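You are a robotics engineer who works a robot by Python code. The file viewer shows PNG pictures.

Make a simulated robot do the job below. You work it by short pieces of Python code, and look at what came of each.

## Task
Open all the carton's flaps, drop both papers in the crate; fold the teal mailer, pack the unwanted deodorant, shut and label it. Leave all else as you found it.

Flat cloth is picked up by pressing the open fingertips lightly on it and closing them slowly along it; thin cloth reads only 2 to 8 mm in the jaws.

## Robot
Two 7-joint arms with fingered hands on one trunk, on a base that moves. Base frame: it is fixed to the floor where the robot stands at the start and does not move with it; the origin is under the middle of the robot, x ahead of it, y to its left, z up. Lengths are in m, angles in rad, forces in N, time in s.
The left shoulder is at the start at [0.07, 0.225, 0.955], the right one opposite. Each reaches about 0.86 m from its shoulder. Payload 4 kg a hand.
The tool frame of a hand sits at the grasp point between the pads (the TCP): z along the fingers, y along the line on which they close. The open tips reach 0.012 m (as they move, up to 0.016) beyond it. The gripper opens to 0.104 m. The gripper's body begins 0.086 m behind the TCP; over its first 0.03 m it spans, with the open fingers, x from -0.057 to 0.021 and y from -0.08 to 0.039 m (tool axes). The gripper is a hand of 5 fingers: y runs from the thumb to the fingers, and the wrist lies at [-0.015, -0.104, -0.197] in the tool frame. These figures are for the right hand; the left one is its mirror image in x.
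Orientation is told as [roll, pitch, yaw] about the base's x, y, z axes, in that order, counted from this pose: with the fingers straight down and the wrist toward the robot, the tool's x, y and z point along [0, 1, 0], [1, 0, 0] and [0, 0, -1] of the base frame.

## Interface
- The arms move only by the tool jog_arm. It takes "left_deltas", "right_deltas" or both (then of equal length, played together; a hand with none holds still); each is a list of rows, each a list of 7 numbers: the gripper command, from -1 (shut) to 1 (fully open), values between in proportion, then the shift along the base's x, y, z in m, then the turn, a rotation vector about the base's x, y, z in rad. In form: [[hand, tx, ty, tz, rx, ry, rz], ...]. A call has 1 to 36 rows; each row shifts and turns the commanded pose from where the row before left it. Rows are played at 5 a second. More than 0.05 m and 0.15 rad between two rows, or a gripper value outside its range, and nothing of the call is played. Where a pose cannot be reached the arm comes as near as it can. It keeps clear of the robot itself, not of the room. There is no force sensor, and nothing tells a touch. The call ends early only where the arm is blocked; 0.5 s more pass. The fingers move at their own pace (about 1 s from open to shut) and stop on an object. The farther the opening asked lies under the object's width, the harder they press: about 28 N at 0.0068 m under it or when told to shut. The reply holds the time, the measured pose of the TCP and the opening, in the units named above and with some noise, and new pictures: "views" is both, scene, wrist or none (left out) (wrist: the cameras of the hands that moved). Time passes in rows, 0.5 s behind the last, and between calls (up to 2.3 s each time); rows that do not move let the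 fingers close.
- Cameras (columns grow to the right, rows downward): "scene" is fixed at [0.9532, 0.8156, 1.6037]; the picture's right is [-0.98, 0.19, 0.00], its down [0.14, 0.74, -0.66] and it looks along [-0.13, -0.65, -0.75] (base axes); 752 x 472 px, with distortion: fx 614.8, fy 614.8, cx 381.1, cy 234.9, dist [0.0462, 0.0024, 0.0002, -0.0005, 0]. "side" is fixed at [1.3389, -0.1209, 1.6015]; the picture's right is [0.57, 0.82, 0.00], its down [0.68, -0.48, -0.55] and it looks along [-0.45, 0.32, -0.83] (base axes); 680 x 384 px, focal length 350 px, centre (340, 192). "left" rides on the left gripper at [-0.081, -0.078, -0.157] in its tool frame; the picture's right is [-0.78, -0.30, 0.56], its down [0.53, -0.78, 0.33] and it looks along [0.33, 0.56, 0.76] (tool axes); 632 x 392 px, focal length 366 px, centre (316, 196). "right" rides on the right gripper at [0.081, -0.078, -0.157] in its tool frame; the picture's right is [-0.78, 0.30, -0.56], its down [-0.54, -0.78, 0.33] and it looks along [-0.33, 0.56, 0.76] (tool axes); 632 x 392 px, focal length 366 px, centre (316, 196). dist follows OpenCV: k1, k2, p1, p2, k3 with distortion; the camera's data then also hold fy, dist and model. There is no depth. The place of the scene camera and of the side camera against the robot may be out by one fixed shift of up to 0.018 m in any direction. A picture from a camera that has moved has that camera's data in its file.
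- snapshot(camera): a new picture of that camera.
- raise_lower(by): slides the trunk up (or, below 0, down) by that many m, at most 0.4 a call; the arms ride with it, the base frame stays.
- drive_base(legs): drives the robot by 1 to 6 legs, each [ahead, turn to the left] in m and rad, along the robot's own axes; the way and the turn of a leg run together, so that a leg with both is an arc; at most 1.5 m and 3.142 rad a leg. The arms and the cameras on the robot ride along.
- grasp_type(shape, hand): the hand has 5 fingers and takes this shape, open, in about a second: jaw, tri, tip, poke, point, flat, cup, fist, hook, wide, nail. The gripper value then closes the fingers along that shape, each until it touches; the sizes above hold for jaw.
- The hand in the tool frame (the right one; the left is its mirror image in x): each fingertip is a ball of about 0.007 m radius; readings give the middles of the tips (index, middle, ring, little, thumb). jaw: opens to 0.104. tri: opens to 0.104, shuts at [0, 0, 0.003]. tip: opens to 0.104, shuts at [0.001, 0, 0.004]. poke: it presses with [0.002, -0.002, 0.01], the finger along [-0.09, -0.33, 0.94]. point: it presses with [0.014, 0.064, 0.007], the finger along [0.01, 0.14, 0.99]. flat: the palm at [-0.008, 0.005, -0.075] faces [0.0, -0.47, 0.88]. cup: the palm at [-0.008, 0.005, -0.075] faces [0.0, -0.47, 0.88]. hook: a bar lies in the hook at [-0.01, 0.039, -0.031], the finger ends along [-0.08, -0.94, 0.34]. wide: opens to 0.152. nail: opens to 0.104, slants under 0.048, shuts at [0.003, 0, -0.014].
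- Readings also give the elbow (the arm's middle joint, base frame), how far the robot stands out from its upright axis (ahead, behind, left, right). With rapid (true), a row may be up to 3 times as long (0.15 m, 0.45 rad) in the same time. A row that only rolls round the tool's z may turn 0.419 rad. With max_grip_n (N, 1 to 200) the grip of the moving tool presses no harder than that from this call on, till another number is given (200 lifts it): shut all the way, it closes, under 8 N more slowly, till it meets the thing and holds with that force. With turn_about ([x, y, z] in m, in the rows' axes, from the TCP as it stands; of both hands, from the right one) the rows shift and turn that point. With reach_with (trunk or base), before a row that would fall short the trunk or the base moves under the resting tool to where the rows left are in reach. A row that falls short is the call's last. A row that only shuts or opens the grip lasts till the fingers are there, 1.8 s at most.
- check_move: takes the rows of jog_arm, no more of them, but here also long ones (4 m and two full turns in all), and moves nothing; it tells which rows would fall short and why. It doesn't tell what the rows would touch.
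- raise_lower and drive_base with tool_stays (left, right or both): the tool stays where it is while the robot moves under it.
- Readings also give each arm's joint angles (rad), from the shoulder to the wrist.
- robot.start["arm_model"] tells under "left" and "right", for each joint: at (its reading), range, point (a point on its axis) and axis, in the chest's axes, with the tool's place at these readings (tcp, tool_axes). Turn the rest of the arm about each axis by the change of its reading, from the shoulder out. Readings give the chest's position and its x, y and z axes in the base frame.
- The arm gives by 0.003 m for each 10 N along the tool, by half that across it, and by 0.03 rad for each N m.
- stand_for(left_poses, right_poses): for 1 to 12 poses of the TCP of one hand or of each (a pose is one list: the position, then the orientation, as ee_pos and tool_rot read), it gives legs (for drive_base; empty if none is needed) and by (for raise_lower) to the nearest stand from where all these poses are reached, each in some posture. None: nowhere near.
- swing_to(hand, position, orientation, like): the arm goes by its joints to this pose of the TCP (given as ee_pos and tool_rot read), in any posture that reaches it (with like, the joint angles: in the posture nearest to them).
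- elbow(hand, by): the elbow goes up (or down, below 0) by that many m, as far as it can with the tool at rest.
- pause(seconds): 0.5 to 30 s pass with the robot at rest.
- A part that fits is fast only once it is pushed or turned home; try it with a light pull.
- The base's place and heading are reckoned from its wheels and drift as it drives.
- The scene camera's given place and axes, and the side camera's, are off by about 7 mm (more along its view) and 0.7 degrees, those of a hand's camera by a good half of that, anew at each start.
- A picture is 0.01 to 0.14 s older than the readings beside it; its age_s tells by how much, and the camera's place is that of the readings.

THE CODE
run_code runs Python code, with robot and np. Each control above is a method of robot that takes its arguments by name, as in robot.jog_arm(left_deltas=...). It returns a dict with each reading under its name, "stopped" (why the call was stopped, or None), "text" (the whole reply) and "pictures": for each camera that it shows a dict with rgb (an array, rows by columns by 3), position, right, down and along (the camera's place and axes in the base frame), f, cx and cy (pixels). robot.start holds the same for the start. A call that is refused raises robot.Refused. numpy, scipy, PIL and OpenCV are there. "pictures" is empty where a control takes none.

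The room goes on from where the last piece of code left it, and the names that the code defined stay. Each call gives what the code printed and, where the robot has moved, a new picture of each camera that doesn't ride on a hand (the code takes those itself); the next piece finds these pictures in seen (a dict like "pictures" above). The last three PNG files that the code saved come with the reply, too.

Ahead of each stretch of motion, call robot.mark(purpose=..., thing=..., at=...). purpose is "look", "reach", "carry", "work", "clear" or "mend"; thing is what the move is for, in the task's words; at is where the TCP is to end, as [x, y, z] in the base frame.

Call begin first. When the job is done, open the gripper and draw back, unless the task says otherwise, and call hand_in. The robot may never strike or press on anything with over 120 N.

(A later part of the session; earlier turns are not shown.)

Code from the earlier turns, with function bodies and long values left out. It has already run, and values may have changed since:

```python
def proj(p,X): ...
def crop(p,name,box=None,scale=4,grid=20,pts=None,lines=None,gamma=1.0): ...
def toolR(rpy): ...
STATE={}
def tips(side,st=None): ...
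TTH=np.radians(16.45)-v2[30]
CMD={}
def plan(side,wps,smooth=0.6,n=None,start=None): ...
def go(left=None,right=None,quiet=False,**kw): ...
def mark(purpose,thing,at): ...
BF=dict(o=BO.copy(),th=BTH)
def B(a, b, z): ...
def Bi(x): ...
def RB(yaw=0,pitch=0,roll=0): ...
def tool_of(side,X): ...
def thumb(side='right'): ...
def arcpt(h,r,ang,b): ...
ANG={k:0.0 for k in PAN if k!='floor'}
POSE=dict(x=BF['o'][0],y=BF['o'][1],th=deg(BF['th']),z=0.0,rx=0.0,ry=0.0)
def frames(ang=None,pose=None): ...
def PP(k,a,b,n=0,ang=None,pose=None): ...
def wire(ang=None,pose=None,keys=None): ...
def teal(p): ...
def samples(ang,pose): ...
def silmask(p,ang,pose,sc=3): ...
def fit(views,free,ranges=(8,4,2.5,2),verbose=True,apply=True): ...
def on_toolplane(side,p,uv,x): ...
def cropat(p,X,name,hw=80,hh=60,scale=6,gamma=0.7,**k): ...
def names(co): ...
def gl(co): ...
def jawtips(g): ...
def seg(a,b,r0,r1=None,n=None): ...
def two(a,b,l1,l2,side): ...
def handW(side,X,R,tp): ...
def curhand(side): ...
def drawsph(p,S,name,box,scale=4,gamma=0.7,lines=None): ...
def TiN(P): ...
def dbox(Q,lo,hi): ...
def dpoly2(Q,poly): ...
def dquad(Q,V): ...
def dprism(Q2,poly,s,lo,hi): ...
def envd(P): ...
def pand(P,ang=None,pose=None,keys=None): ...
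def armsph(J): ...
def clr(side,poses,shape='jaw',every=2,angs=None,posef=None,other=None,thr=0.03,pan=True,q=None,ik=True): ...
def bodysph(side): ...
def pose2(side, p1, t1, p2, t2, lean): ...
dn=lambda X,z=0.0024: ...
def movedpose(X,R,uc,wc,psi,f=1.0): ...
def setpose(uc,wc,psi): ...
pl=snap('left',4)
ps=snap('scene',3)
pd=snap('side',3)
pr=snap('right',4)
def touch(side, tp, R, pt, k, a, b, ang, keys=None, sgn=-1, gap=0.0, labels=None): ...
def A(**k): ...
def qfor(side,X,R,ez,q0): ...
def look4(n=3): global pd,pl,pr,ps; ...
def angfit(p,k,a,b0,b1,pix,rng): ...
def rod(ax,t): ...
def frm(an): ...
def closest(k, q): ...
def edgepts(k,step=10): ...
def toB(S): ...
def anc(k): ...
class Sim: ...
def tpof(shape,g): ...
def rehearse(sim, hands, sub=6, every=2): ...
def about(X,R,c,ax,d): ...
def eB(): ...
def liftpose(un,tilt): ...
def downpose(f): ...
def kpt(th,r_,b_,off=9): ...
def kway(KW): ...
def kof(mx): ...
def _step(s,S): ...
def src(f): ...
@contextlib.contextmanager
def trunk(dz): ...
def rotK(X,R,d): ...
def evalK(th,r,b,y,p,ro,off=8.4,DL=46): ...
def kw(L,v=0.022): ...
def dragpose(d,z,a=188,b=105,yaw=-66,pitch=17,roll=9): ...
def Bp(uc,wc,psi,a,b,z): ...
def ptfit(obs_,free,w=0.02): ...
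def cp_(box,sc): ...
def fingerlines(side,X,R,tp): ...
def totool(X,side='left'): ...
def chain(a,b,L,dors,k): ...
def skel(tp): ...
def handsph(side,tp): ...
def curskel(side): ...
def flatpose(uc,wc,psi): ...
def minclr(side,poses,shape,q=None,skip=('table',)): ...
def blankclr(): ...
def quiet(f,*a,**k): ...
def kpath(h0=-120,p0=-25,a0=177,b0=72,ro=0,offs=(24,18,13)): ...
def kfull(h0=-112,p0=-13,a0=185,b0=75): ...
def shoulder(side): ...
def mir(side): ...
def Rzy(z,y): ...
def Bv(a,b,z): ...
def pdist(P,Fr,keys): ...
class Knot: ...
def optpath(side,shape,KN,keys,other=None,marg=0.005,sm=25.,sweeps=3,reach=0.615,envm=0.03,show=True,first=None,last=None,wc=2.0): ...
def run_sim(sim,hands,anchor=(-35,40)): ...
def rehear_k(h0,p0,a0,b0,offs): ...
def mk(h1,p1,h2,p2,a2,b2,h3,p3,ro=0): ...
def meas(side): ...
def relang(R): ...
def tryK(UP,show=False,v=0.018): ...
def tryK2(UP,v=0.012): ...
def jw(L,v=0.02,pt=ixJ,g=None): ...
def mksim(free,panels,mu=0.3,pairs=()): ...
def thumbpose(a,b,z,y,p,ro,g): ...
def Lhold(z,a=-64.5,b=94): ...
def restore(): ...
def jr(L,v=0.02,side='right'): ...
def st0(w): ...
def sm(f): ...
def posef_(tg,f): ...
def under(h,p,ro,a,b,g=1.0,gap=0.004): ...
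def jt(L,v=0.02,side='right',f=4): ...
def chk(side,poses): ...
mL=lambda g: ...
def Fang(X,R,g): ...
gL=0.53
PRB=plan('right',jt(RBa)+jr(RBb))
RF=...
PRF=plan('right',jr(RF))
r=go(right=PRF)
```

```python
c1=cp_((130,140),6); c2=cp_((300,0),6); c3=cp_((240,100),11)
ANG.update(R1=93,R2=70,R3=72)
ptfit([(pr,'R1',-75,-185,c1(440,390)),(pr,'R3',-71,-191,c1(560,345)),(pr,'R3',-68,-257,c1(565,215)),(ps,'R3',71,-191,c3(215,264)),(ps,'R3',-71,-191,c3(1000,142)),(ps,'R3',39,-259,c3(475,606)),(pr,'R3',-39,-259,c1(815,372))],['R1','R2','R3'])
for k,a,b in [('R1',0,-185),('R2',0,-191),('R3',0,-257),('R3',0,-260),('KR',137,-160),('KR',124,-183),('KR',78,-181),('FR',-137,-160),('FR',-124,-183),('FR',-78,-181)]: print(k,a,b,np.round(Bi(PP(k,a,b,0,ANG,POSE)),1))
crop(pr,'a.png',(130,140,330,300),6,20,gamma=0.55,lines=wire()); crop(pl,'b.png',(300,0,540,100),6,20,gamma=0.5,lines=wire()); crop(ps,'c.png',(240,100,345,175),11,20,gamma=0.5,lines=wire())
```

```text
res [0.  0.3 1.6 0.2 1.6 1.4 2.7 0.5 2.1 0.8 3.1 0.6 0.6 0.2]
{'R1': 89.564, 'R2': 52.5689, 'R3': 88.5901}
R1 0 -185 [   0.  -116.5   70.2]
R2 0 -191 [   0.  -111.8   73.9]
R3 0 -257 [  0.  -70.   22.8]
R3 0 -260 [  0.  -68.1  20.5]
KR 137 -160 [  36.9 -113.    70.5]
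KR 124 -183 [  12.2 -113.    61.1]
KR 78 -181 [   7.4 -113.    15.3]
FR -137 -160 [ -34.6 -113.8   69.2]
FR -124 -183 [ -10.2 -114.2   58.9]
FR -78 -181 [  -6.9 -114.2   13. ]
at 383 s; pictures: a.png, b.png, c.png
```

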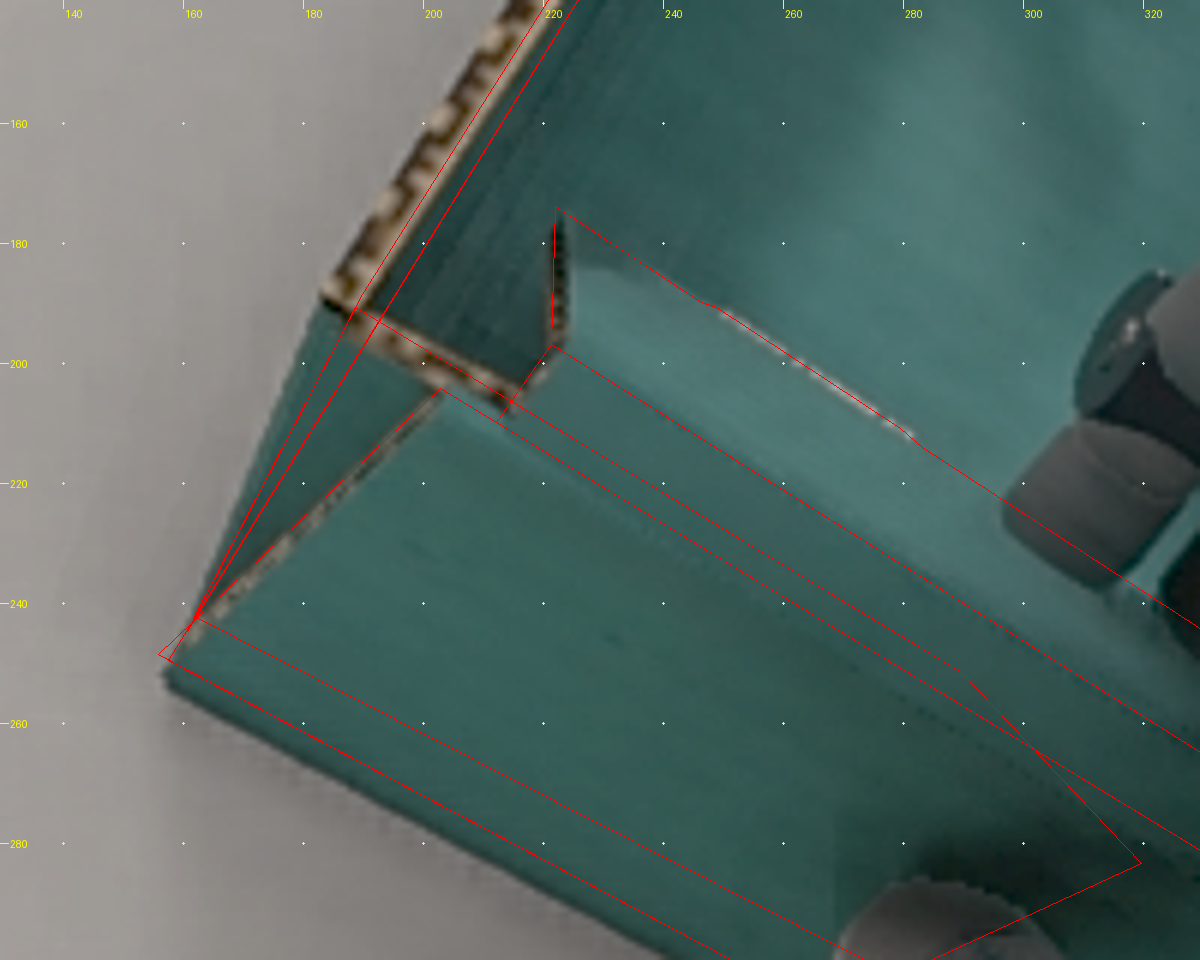

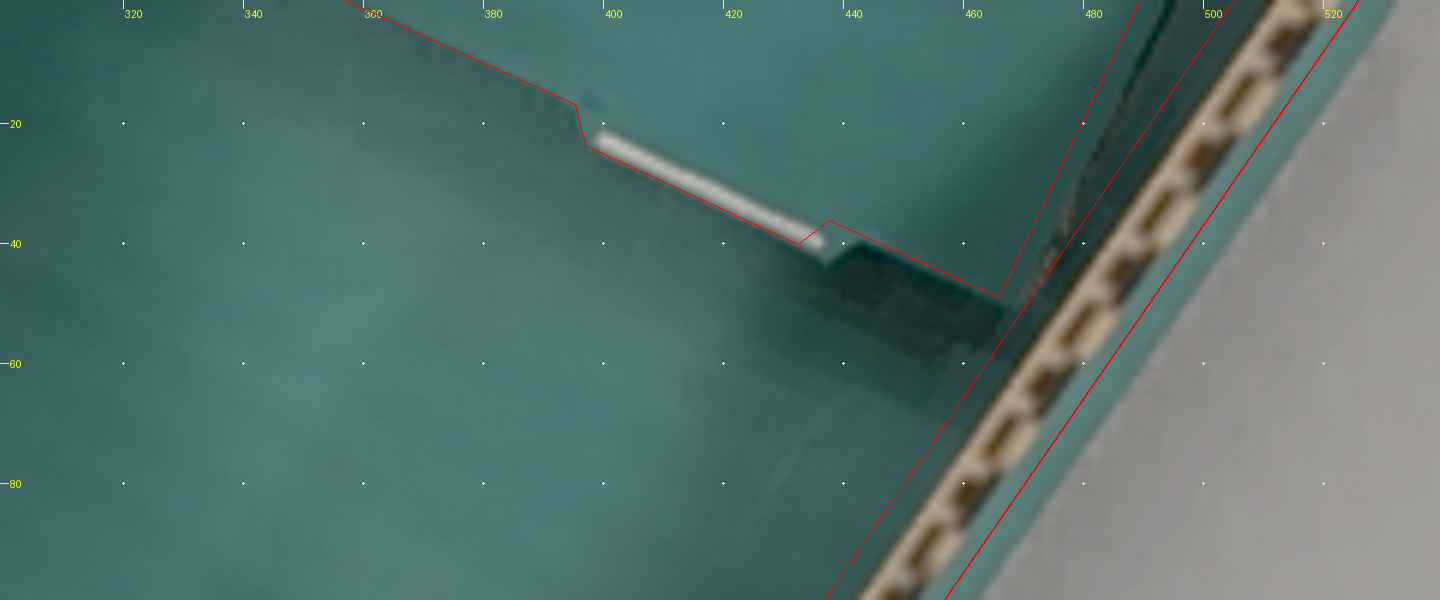

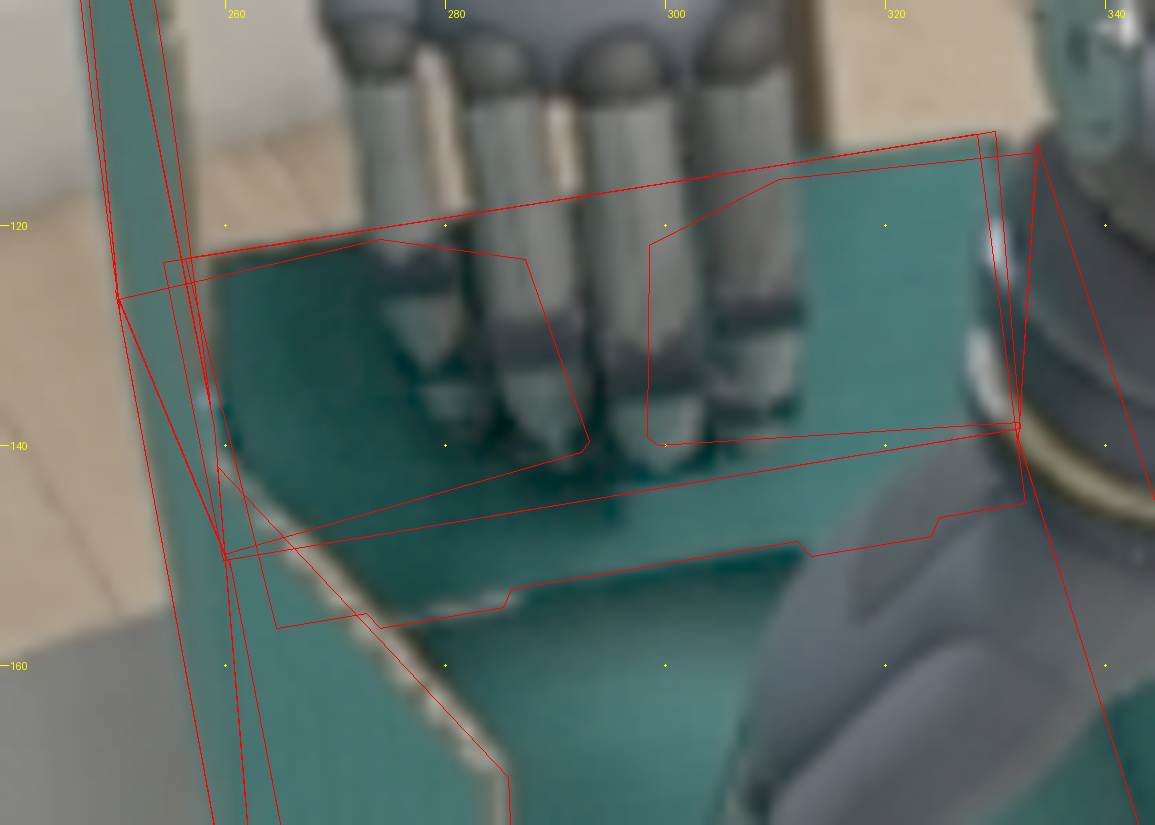

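```python
POSE_now=dict(POSE); BF_now={k:(v.copy() if hasattr(v,'copy') else v) for k,v in BF.items()}
fit([ps,pd],['KL','DL'],ranges=(2.5,2),apply=False)
for K_ in (81.4,86,90,92):
    print(K_,[np.round(Bi(PP('KL',a,b,0,A(K=K_),POSE)),1).tolist() for a,b in [(138,145),(137,160),(124,183),(78,181)]])
Xr,Rr=np.array(STATE['right_ee_pos']),toolR(STATE['right_tool_rot'])
def dists(side,X,R,g,ang,keys):
    S,L=handW(side,X,R,jawtips(g)); D=pand(S[:,:3],ang,None); return {k:(round(1e3*(D[k]-S[:,3]).min(),1),str(L[(D[k]-S[:,3]).argmin()])) for k in keys}
for wp in [(-18,-62,78,78,-17,0,0.1),(-18,-66,50,85,-9,0,-0.1),(-18,-101,21,90,0,0,-0.85)]:
    print(wp,dists('right',*st0(jr([wp])[0]),A(K=90),['lid','DR','tuck','K']))
for h,p,ro in [(-15,0,0),(-20,5,0),(-20,5,-8),(-25,5,-8)]:
  for K_,F_,a,z,g in [(81.4,83.4,36,77.7,1.0),(90,90,26,71.4,0.72)]:
    X,R,_=st0(jt([(a,114.5,z,h,p,ro,g)],side='left',f=3)[0])
    print((h,p,ro),K_,[np.round(Bi(X+R@t)).tolist() for t in jawtips(g)*mir('left')],dists('left',X,R,g,A(K=K_,F=F_),['F','FL','KL','DL','lid']))
```

```text
n {'floor': 43, 'F': 36, 'K': 97, 'FL': 32, 'KL': 10, 'KR': 11, 'L1': 25, 'R1': 28, 'R2': 26, 'L3': 74, 'R3': 12, 'lid': 69, 'DL': 5, 'DR': 83, 'tuck': 29, 'FR': 1} med res 0.31
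{'KL': 88.0, 'DL': 34.0} centre T [0.3852 0.1277 0.    ]
81.4 [[51.9, 114.1, 69.3], [37.0, 114.6, 70.5], [12.3, 115.5, 61.1], [7.4, 115.4, 15.3]]
86 [[46.6, 114.1, 67.3], [31.5, 114.6, 67.3], [7.7, 115.5, 56.0], [6.5, 115.4, 9.9]]
90 [[42.0, 114.1, 65.2], [27.0, 114.6, 64.2], [4.0, 115.5, 51.2], [6.0, 115.4, 5.2]]
92 [[39.8, 114.1, 64.0], [24.9, 114.6, 62.5], [2.3, 115.5, 48.7], [5.9, 115.4, 2.8]]
(-18, -62, 78, 78, -17, 0, 0.1) {'lid': (np.float64(17.6), 'littleP'), 'DR': (np.float64(15.4), 'palm'), 'tuck': (np.float64(49.8), 'palm'), 'K': (np.float64(45.0), 'little')}
(-18, -66, 50, 85, -9, 0, -0.1) {'lid': (np.float64(13.4), 'palm'), 'DR': (np.float64(13.8), 'palm'), 'tuck': (np.float64(58.5), 'palm'), 'K': (np.float64(35.0), 'little')}
(-18, -101, 21, 90, 0, 0, -0.85) {'lid': (np.float64(16.1), 'palm'), 'DR': (np.float64(10.9), 'wrist'), 'tuck': (np.float64(60.9), 'wrist'), 'K': (np.float64(31.0), 'littleP')}
(-15, 0, 0) 81.4 [[25.0, 67.0, 56.0], [30.0, 83.0, 55.0], [35.0, 99.0, 59.0], [36.0, 114.0, 78.0], [-88.0, 103.0, 57.0]] {'F': (np.float64(-3.1), 'thumb'), 'FL': (np.float64(3.8), 'thumb'), 'KL': (np.float64(0.0), 'little'), 'DL': (np.float64(24.5), 'littleM'), 'lid': (np.float64(34.5), 'ringM')}
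(-15, 0, 0) 90 [[15.0, 67.0, 50.0], [19.0, 83.0, 49.0], [24.0, 99.0, 53.0], [26.0, 114.0, 71.0], [-85.0, 100.0, 51.0]] {'F': (np.float64(1.7), 'thumb'), 'FL': (np.float64(8.6), 'thumb'), 'KL': (np.float64(0.1), 'little'), 'DL': (np.float64(17.8), 'littleP'), 'lid': (np.float64(26.0), 'ringP')}
(-20, 5, 0) 81.4 [[19.0, 68.0, 56.0], [25.0, 84.0, 55.0], [32.0, 100.0, 59.0], [36.0, 114.0, 78.0], [-90.0, 115.0, 67.0]] {'F': (np.float64(-0.9), 'thumb'), 'FL': (np.float64(-0.5), 'thumb'), 'KL': (np.float64(0.0), 'little'), 'DL': (np.float64(23.5), 'littleM'), 'lid': (np.float64(35.3), 'ringP')}
(-20, 5, 0) 90 [[9.0, 69.0, 50.0], [15.0, 85.0, 49.0], [22.0, 100.0, 53.0], [26.0, 114.0, 71.0], [-87.0, 110.0, 60.0]] {'F': (np.float64(3.9), 'thumb'), 'FL': (np.float64(4.3), 'thumb'), 'KL': (np.float64(0.1), 'little'), 'DL': (np.float64(15.6), 'littleP'), 'lid': (np.float64(25.5), 'ringP')}
(-20, 5, -8) 81.4 [[19.0, 66.0, 63.0], [24.0, 82.0, 59.0], [31.0, 98.0, 61.0], [36.0, 114.0, 78.0], [-90.0, 112.0, 73.0]] {'F': (np.float64(0.8), 'thumb'), 'FL': (np.float64(2.2), 'thumb'), 'KL': (np.float64(0.0), 'little'), 'DL': (np.float64(21.2), 'littleP'), 'lid': (np.float64(33.8), 'ringP')}
(-20, 5, -8) 90 [[9.0, 66.0, 57.0], [14.0, 82.0, 54.0], [21.0, 98.0, 56.0], [26.0, 114.0, 71.0], [-87.0, 108.0, 66.0]] {'F': (np.float64(4.2), 'thumb'), 'FL': (np.float64(5.4), 'thumb'), 'KL': (np.float64(0.1), 'little'), 'DL': (np.float64(11.9), 'littleP'), 'lid': (np.float64(23.8), 'ringP')}
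(-25, 5, -8) 81.4 [[15.0, 67.0, 63.0], [22.0, 83.0, 59.0], [30.0, 98.0, 61.0], [36.0, 114.0, 78.0], [-90.0, 123.0, 73.0]] {'F': (np.float64(5.3), 'thumb'), 'FL': (np.float64(3.0), 'thumb'), 'KL': (np.float64(0.0), 'little'), 'DL': (np.float64(20.2), 'littleP'), 'lid': (np.float64(34.8), 'ringP')}
(-25, 5, -8) 90 [[4.0, 68.0, 57.0], [11.0, 83.0, 54.0], [19.0, 98.0, 56.0], [26.0, 114.0, 71.0], [-87.0, 117.0, 66.0]] {'F': (np.float64(5.1), 'thumb'), 'FL': (np.float64(4.7), 'thumb'), 'KL': (np.float64(0.1), 'little'), 'DL': (np.float64(11.4), 'littleP'), 'lid': (np.float64(24.9), 'ringP')}
at 383 s; pictures: none, as the robot has not moved
```

```python
crop(ps,'a.png',(255,190,330,245),14,20,gamma=0.55); crop(ps,'b.png',(255,190,330,245),14,20,gamma=0.55,lines=wire(keys=['KL','K','floor']))
crop(pr,'c.png',(350,30,500,140),7,20,gamma=0.55,lines=wire(keys=['KL','K','floor']))
for kl in (84,88,92): print(kl,[np.round(proj(ps,PP('KL',a,b,0,A(KL=kl),POSE)[None])[0],1).tolist() for a,b in [(137,160),(124,183),(78,181)]])
```

```text
84 [[292.7, 204.0], [307.5, 206.2], [312.6, 223.2]]
88 [[292.5, 202.6], [307.2, 204.2], [312.3, 221.3]]
92 [[292.2, 201.3], [306.8, 202.2], [311.8, 219.4]]
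at 383 s; pictures: a.png, b.png, c.png
```

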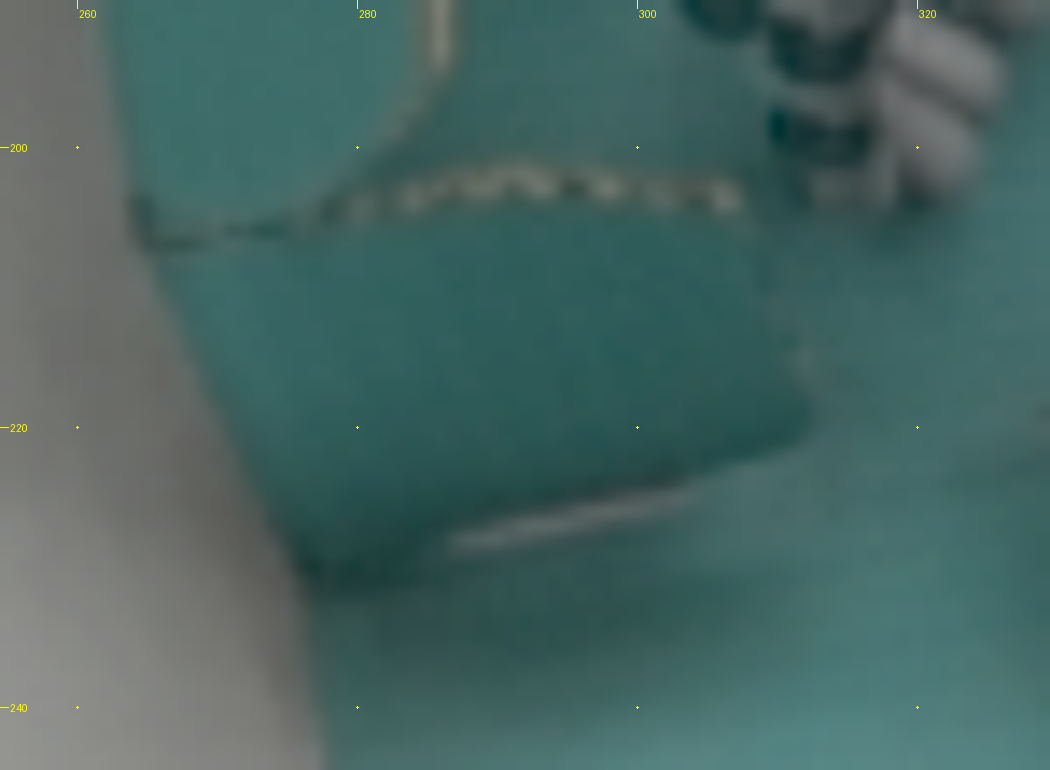

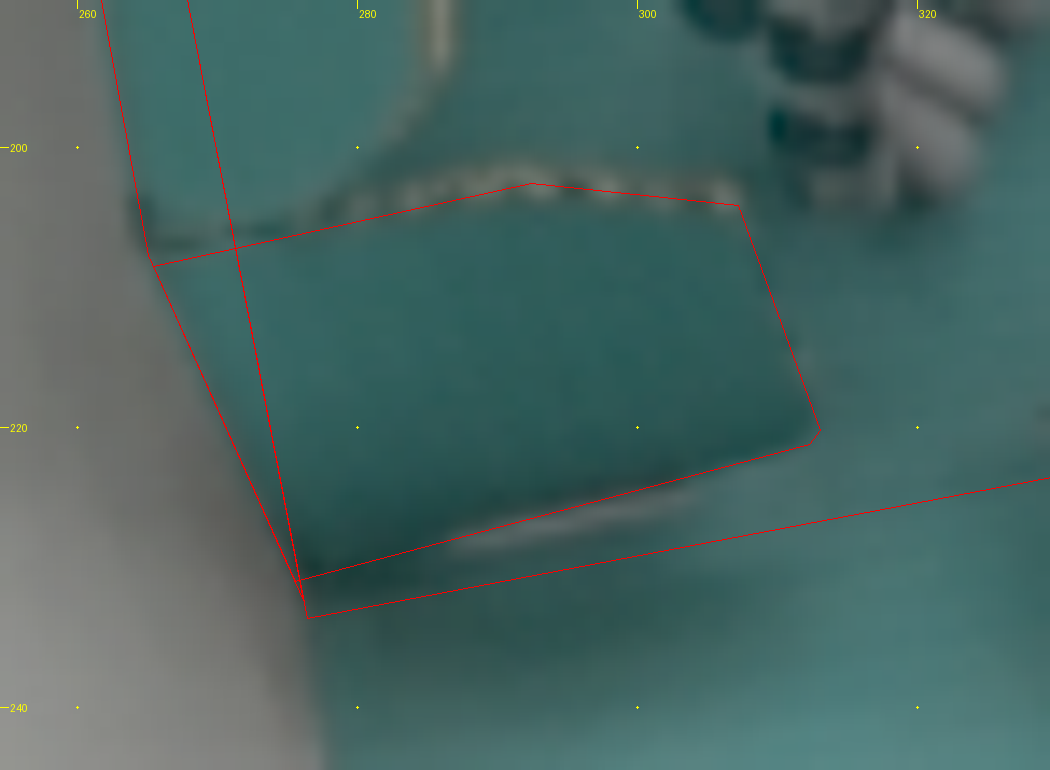

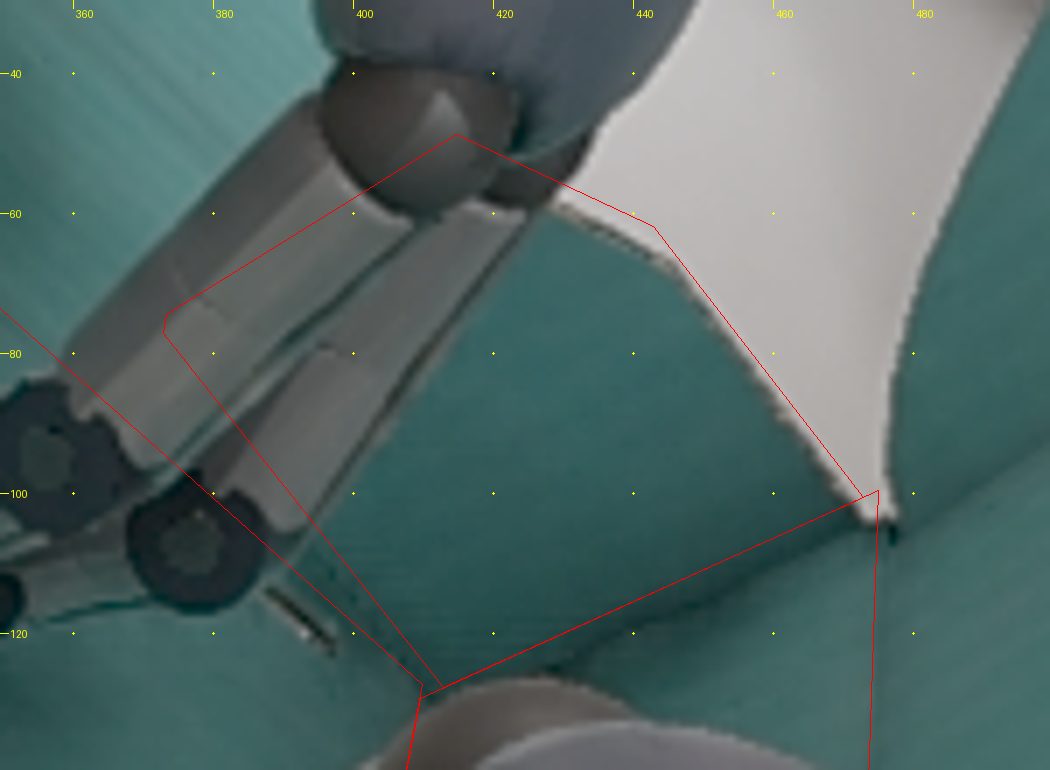

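```python
ANG['KL']=89
Xm,Rm=np.array(STATE['left_ee_pos']),toolR(STATE['left_tool_rot']); Xc,Rc,_=CMD['left']
print('cmd little',Bi(Xc+Rc@(jawtips(gL)[3]*mir('left'))),relang(Rc),'meas',Bi(tips('left')[3]),relang(Rm))
Ls=[(-5,81,24,-25,21,-4,0.53,0.008),(-3,81,44,-25,19,-4,0.6,0.016),(18,92,78,-22,6,-2,0.85,0.02),(36,106,94,-19,-4,0,1.0,0.016),(40,114,90,-19,-4,0,1.0,0.008),(40.5,114,78,-19,0,0,1.0,0.006)]
PL1=plan('left',jt(Ls,side='left',f=3))
SR_=handW('right',Xr,Rr,jawtips(-0.3))[0]
clr('left',PL1,'jaw',every=1,other=SR_)
print([np.round(Bi(X+R@(jawtips(g)[4]*mir('left')))).tolist() for X,R,g in PL1])
```

```text
cmd little [-4.5892 85.0507 18.506 ] [-25.1  21.   -4. ] meas [-5.6638 81.2918 27.3341] [-25.2  19.4  -4. ]
0 [0.336 0.207 0.772] q [ 0.92  0.01 -1.5   1.27  0.75 -1.21  0.91] | table/middle -6, floor/middle -7
1 [0.335 0.205 0.778] q [ 0.92  0.01 -1.5   1.28  0.75 -1.22  0.92] | table/middle -1, floor/middle -3
2 [0.335 0.204 0.789] q [ 0.93  0.02 -1.5   1.33  0.74 -1.24  0.94] | 
3 [0.34  0.205 0.8  ] q [ 0.94  0.05 -1.5   1.41  0.67 -1.24  1.  ] | 
4 [0.348 0.208 0.81 ] q [ 0.94  0.09 -1.52  1.49  0.56 -1.24  1.09] | 
5 [0.359 0.211 0.817] q [ 0.94  0.13 -1.54  1.56  0.43 -1.23  1.17] | F/thumb 7
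6 [0.37  0.215 0.82 ] q [ 0.92  0.15 -1.56  1.59  0.31 -1.23  1.23] | F/thumb 0, FL/thumb 7
7 [0.378 0.219 0.819] q [ 0.92  0.17 -1.56  1.61  0.26 -1.22  1.26] | F/thumb -5, FL/thumb -1
8 [0.38  0.222 0.816] q [ 0.92  0.18 -1.56  1.6   0.27 -1.21  1.25] | F/thumb -7, FL/thumb -5, KL/ring 7
9 [0.38  0.223 0.812] q [ 0.92  0.17 -1.56  1.58  0.3  -1.21  1.23] | F/thumb -7, FL/thumb -5, KL/little 5
10 [0.38  0.223 0.809] q [ 0.92  0.16 -1.56  1.56  0.33 -1.21  1.22] | F/thumb -7, FL/thumb -5, KL/little 1
11 [0.38  0.223 0.809] q [ 0.92  0.16 -1.56  1.56  0.34 -1.21  1.22] | F/thumb -7, FL/thumb -5, KL/little 1
[[-108.0, 84.0, 37.0], [-108.0, 82.0, 42.0], [-109.0, 82.0, 53.0], [-108.0, 85.0, 62.0], [-104.0, 90.0, 67.0], [-98.0, 95.0, 69.0], [-91.0, 101.0, 66.0], [-85.0, 107.0, 63.0], [-84.0, 110.0, 60.0], [-84.0, 111.0, 58.0], [-84.0, 111.0, 57.0], [-84.0, 111.0, 57.0]]
at 383 s; pictures: none, as the robot has not moved
```

```python
Ls=[(-5,81,24,-25,21,-4,0.53,0.008),(-3,81,44,-25,19,-4,0.6,0.016),(15,92,78,-22,6,-2,0.85,0.02),(31,107,94,-19,-4,0,1.0,0.016),(35,114,89,-19,-4,0,1.0,0.008),(35.5,114,78,-19,0,0,1.0,0.006)]
PL1=plan('left',jt(Ls,side='left',f=3))
PR1=plan('right',jr([(-18,-81,37,88,-2,0,-0.4,0.006)]))
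mark('mend','teal mailer',PL1[-1][0])
r=go(left=PL1,right=PR1); gL=1.0
look4(); fit([ps,pd],['x','y','th','F','K','lid'],ranges=(4,2.5,2))
print('psi',POSE['th']-np.degrees(TTH)); print([np.round(Bi(t),1) for t in tips('left')]); print([np.round(Bi(t)) for t in tips('right')])
crop(ps,'a.png',(230,90,380,250),7,20,gamma=0.6,lines=wire(keys=['KL','R3','F'])); crop(pr,'b.png',None,2,40,lines=wire(),gamma=0.6); crop(pl,'c.png',None,2,40,gamma=0.6,lines=wire())
```

```text
left at T [0.3739 0.2229 0.8116] err mm [-0.9 -2.   2.6] rot err [-0.006  0.001  0.002] gap 0.0975 elbow [0.31  0.601 1.045] q [0.918, 0.178, -1.552, 1.606, 0.325, -1.23, 1.229]
right at T [0.3463 0.0304 0.7969] err mm [-2.1  0.1  7. ] rot err [ 0.01  -0.006  0.007] gap 0.0354 elbow [ 0.028 -0.078  1.056] q [0.578, 0.838, -0.764, 1.309, 1.698, -1.236, -1.454]
t 386.4 chest z 1.2404
n {'floor': 44, 'F': 50, 'K': 99, 'FL': 25, 'FR': 1, 'KL': 10, 'KR': 12, 'L1': 28, 'R1': 29, 'R2': 27, 'L3': 72, 'R3': 13, 'lid': 66, 'DL': 4, 'DR': 82, 'tuck': 26} med res 0.43
{'x': 0.9244, 'y': -0.0669, 'th': 3.2, 'F': 86.3, 'K': 82.2, 'lid': 12.9} centre T [0.3862 0.1271 0.    ]
psi -13.54252118172485
[array([14.4, 67. , 57.3]), array([24.7, 81.3, 58. ]), array([31.4, 96.7, 61.8]), array([ 30.8, 112.6,  78.9]), array([-90.5, 110. ,  60.6])]
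[array([-21., -80.,  46.]), array([ -4., -78.,  45.]), array([ 12., -81.,  49.]), array([ 27., -81.,  60.]), array([ -20., -124.,   45.])]
at 388 s; pictures: scene, side, a.png, b.png, c.png
```

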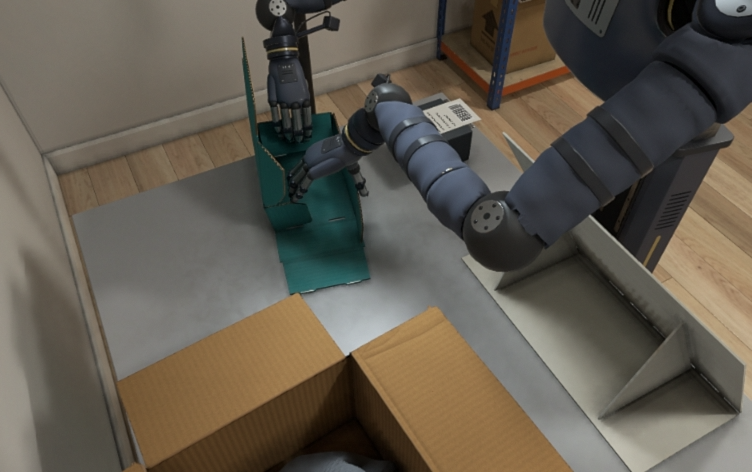

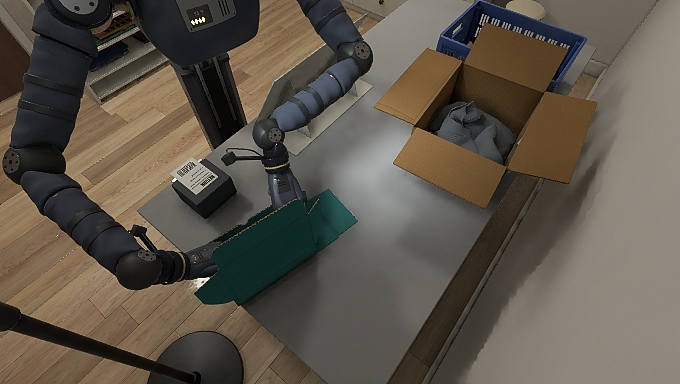

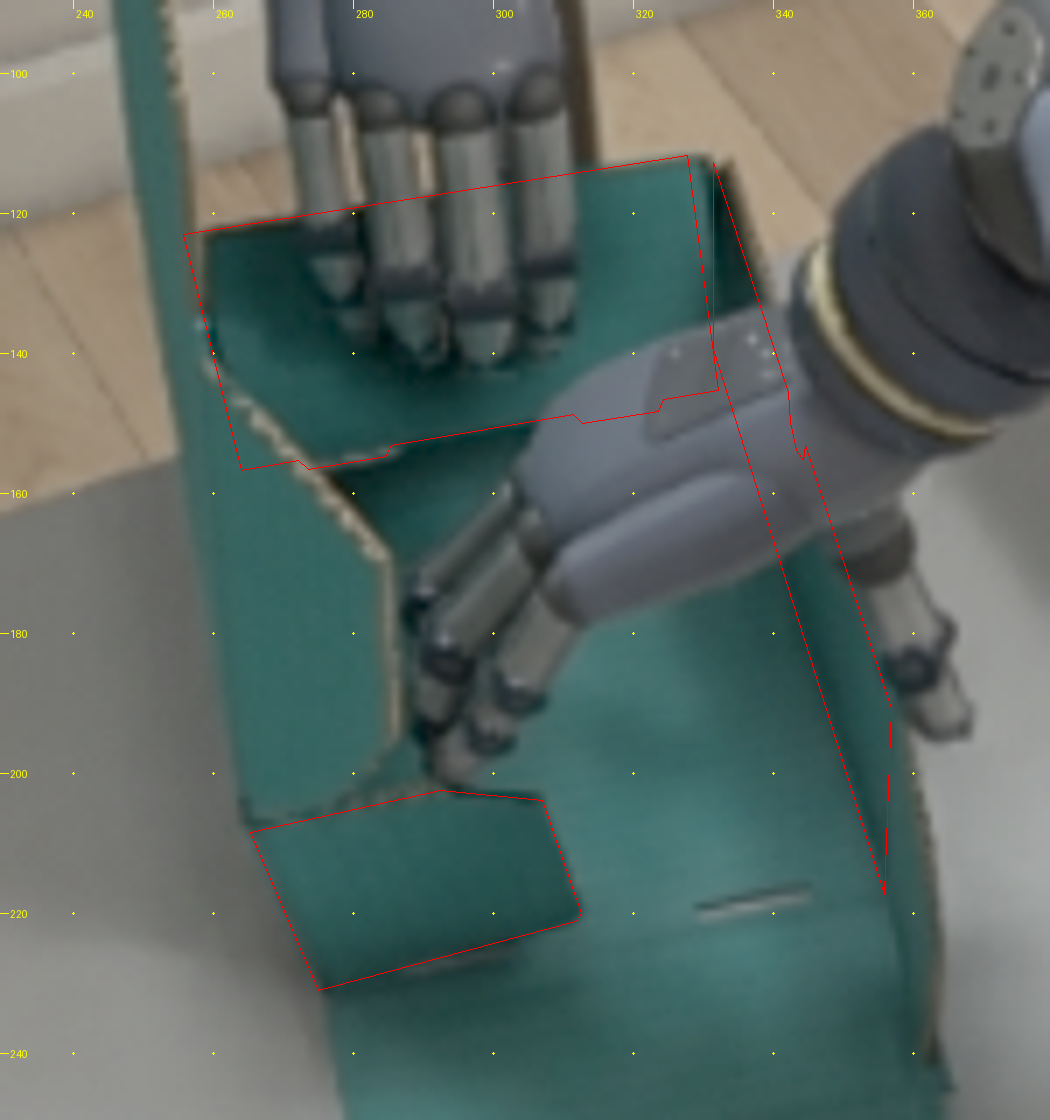

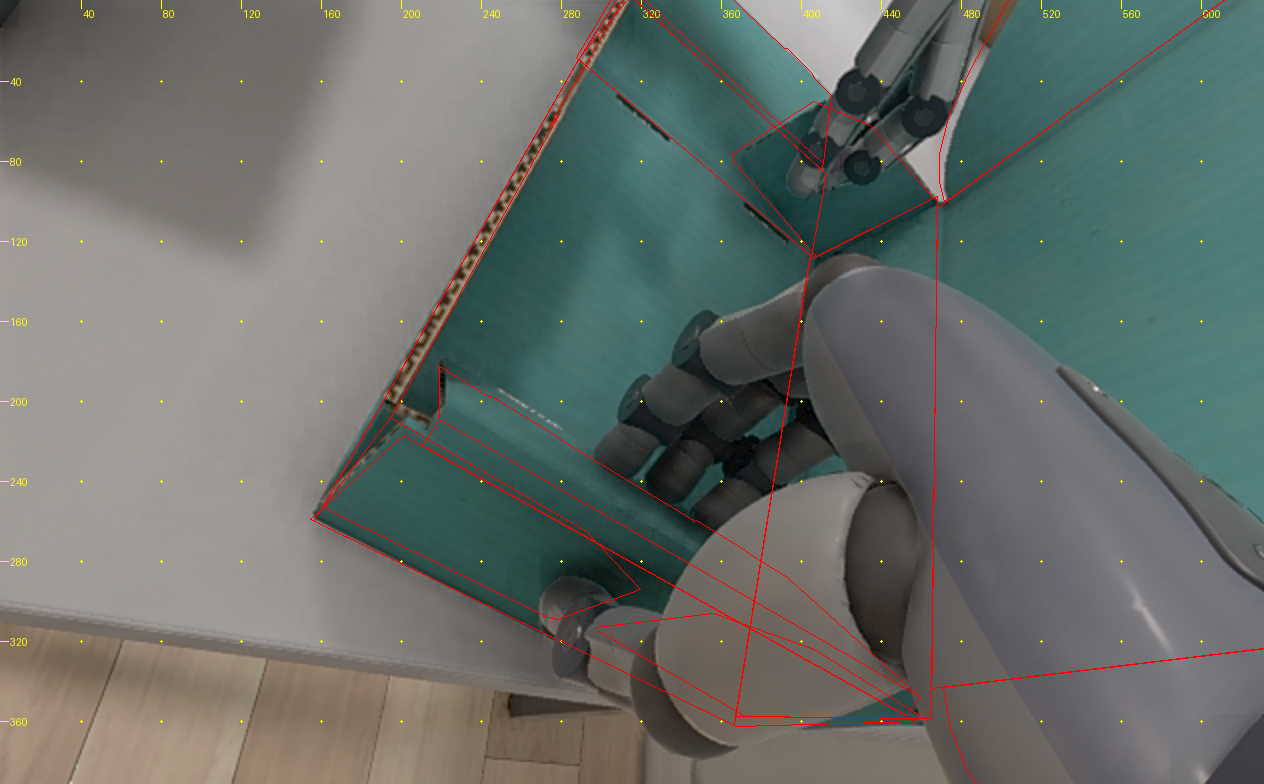

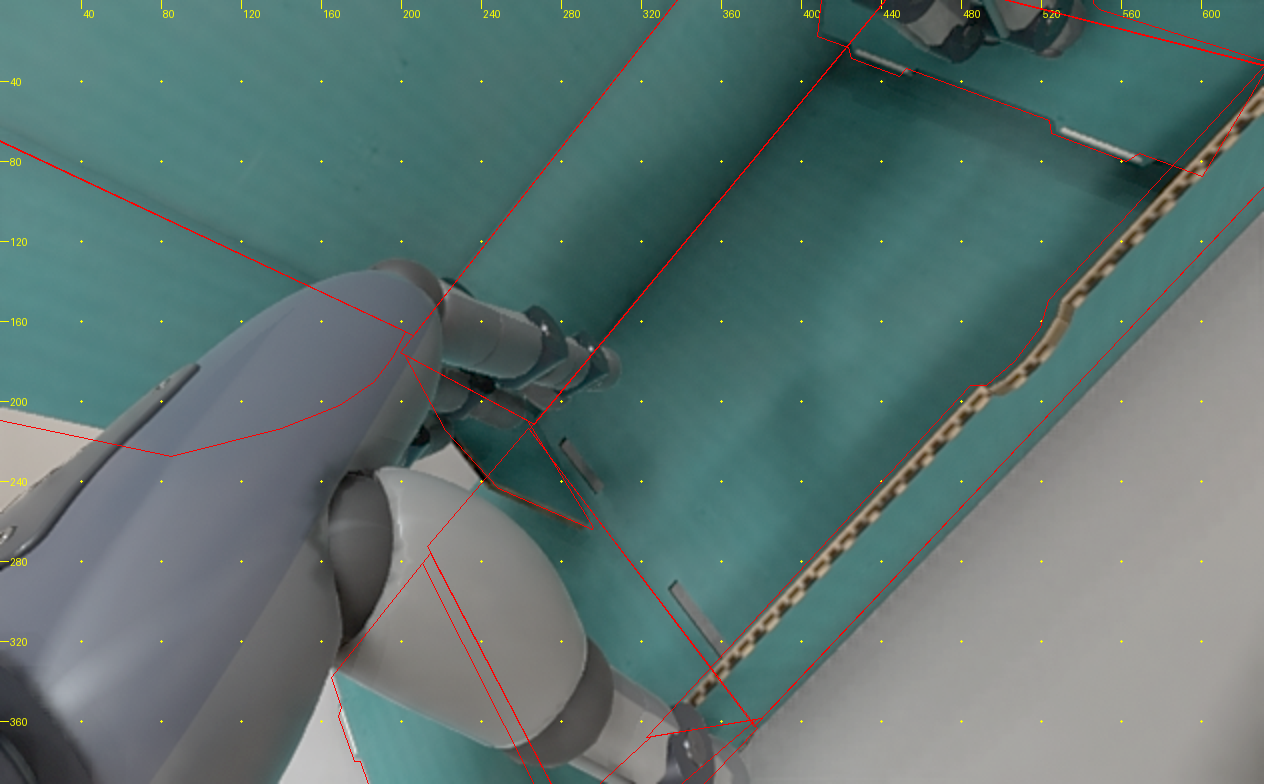

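```python
PR2=plan('right',jr([(-19,-72,52,87,-7,0,-0.2,0.009),(-19,-65,66,85,-13,0,0.0,0.009)]))
Ls=[(38,114.5,79,-19,0,0,1.0,0.002),(38,114.5,76,-19,0,0,1.0,0.002),(33,114.5,72,-19,0,0,0.9,0.003),(27,114.5,67.5,-19,0,0,0.78,0.003)]
PL2=plan('left',jt(Ls,side='left',f=3)); print(len(PR2),len(PL2))
mark('mend','teal mailer',PL2[-1][0])
r=go(left=PL2,right=PR2); gL=0.78
look4(); ANG.update(K=89,R2=52,R3=58); fit([ps,pd],['x','y','th','F','K','lid'],ranges=(8,4,2.5,2))
print('psi',POSE['th']-np.degrees(TTH)); print([np.round(Bi(t),1) for t in tips('left')]); print([np.round(Bi(t)) for t in tips('right')])
crop(ps,'a.png',(230,90,380,250),7,20,gamma=0.6,lines=wire(keys=['KL','R3','F','K'])); crop(pr,'b.png',None,2,40,lines=wire(),gamma=0.6); crop(pl,'c.png',None,2,40,gamma=0.6,lines=wire())
```

```text
6 10
left at T [0.3708 0.2213 0.8009] err mm [-0.9 -2.9  1.6] rot err [-0.005  0.011 -0.   ] gap 0.0931 elbow [0.311 0.598 1.041] q [0.911, 0.169, -1.571, 1.587, 0.316, -1.215, 1.246]
right at T [0.3459 0.0352 0.8101] err mm [-1.6 -0.6 -1.9] rot err [ 0.003  0.002 -0.008] gap 0.0529 elbow [ 0.013 -0.077  1.051] q [0.492, 0.852, -0.656, 1.29, 1.874, -1.23, -1.534]
t 391.1 chest z 1.2432
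n {'floor': 42, 'F': 46, 'K': 45, 'FL': 28, 'FR': 3, 'KL': 3, 'KR': 1, 'L1': 28, 'R1': 26, 'R2': 21, 'L3': 78, 'R3': 9, 'lid': 3, 'DL': 3, 'DR': 7, 'tuck': 20} med res 0.27
{'x': 0.933, 'y': -0.0695, 'th': -1.3, 'F': 83.7, 'K': 89.2, 'lid': 9.0} centre T [0.3937 0.1221 0.    ]
psi -18.023322347675126
[array([-2.9, 68.5, 46.9]), array([ 1.7, 84.5, 45.6]), array([  6.6, 100.2,  50.9]), array([  6.9, 116.1,  65.1]), array([-105. ,  101. ,   49.2])]
[array([-23., -65.,  64.]), array([ -7., -62.,  64.]), array([  9., -65.,  68.]), array([ 24., -66.,  80.]), array([ -20., -130.,   49.])]
at 391 s; pictures: scene, side, a.png, b.png, c.png
```

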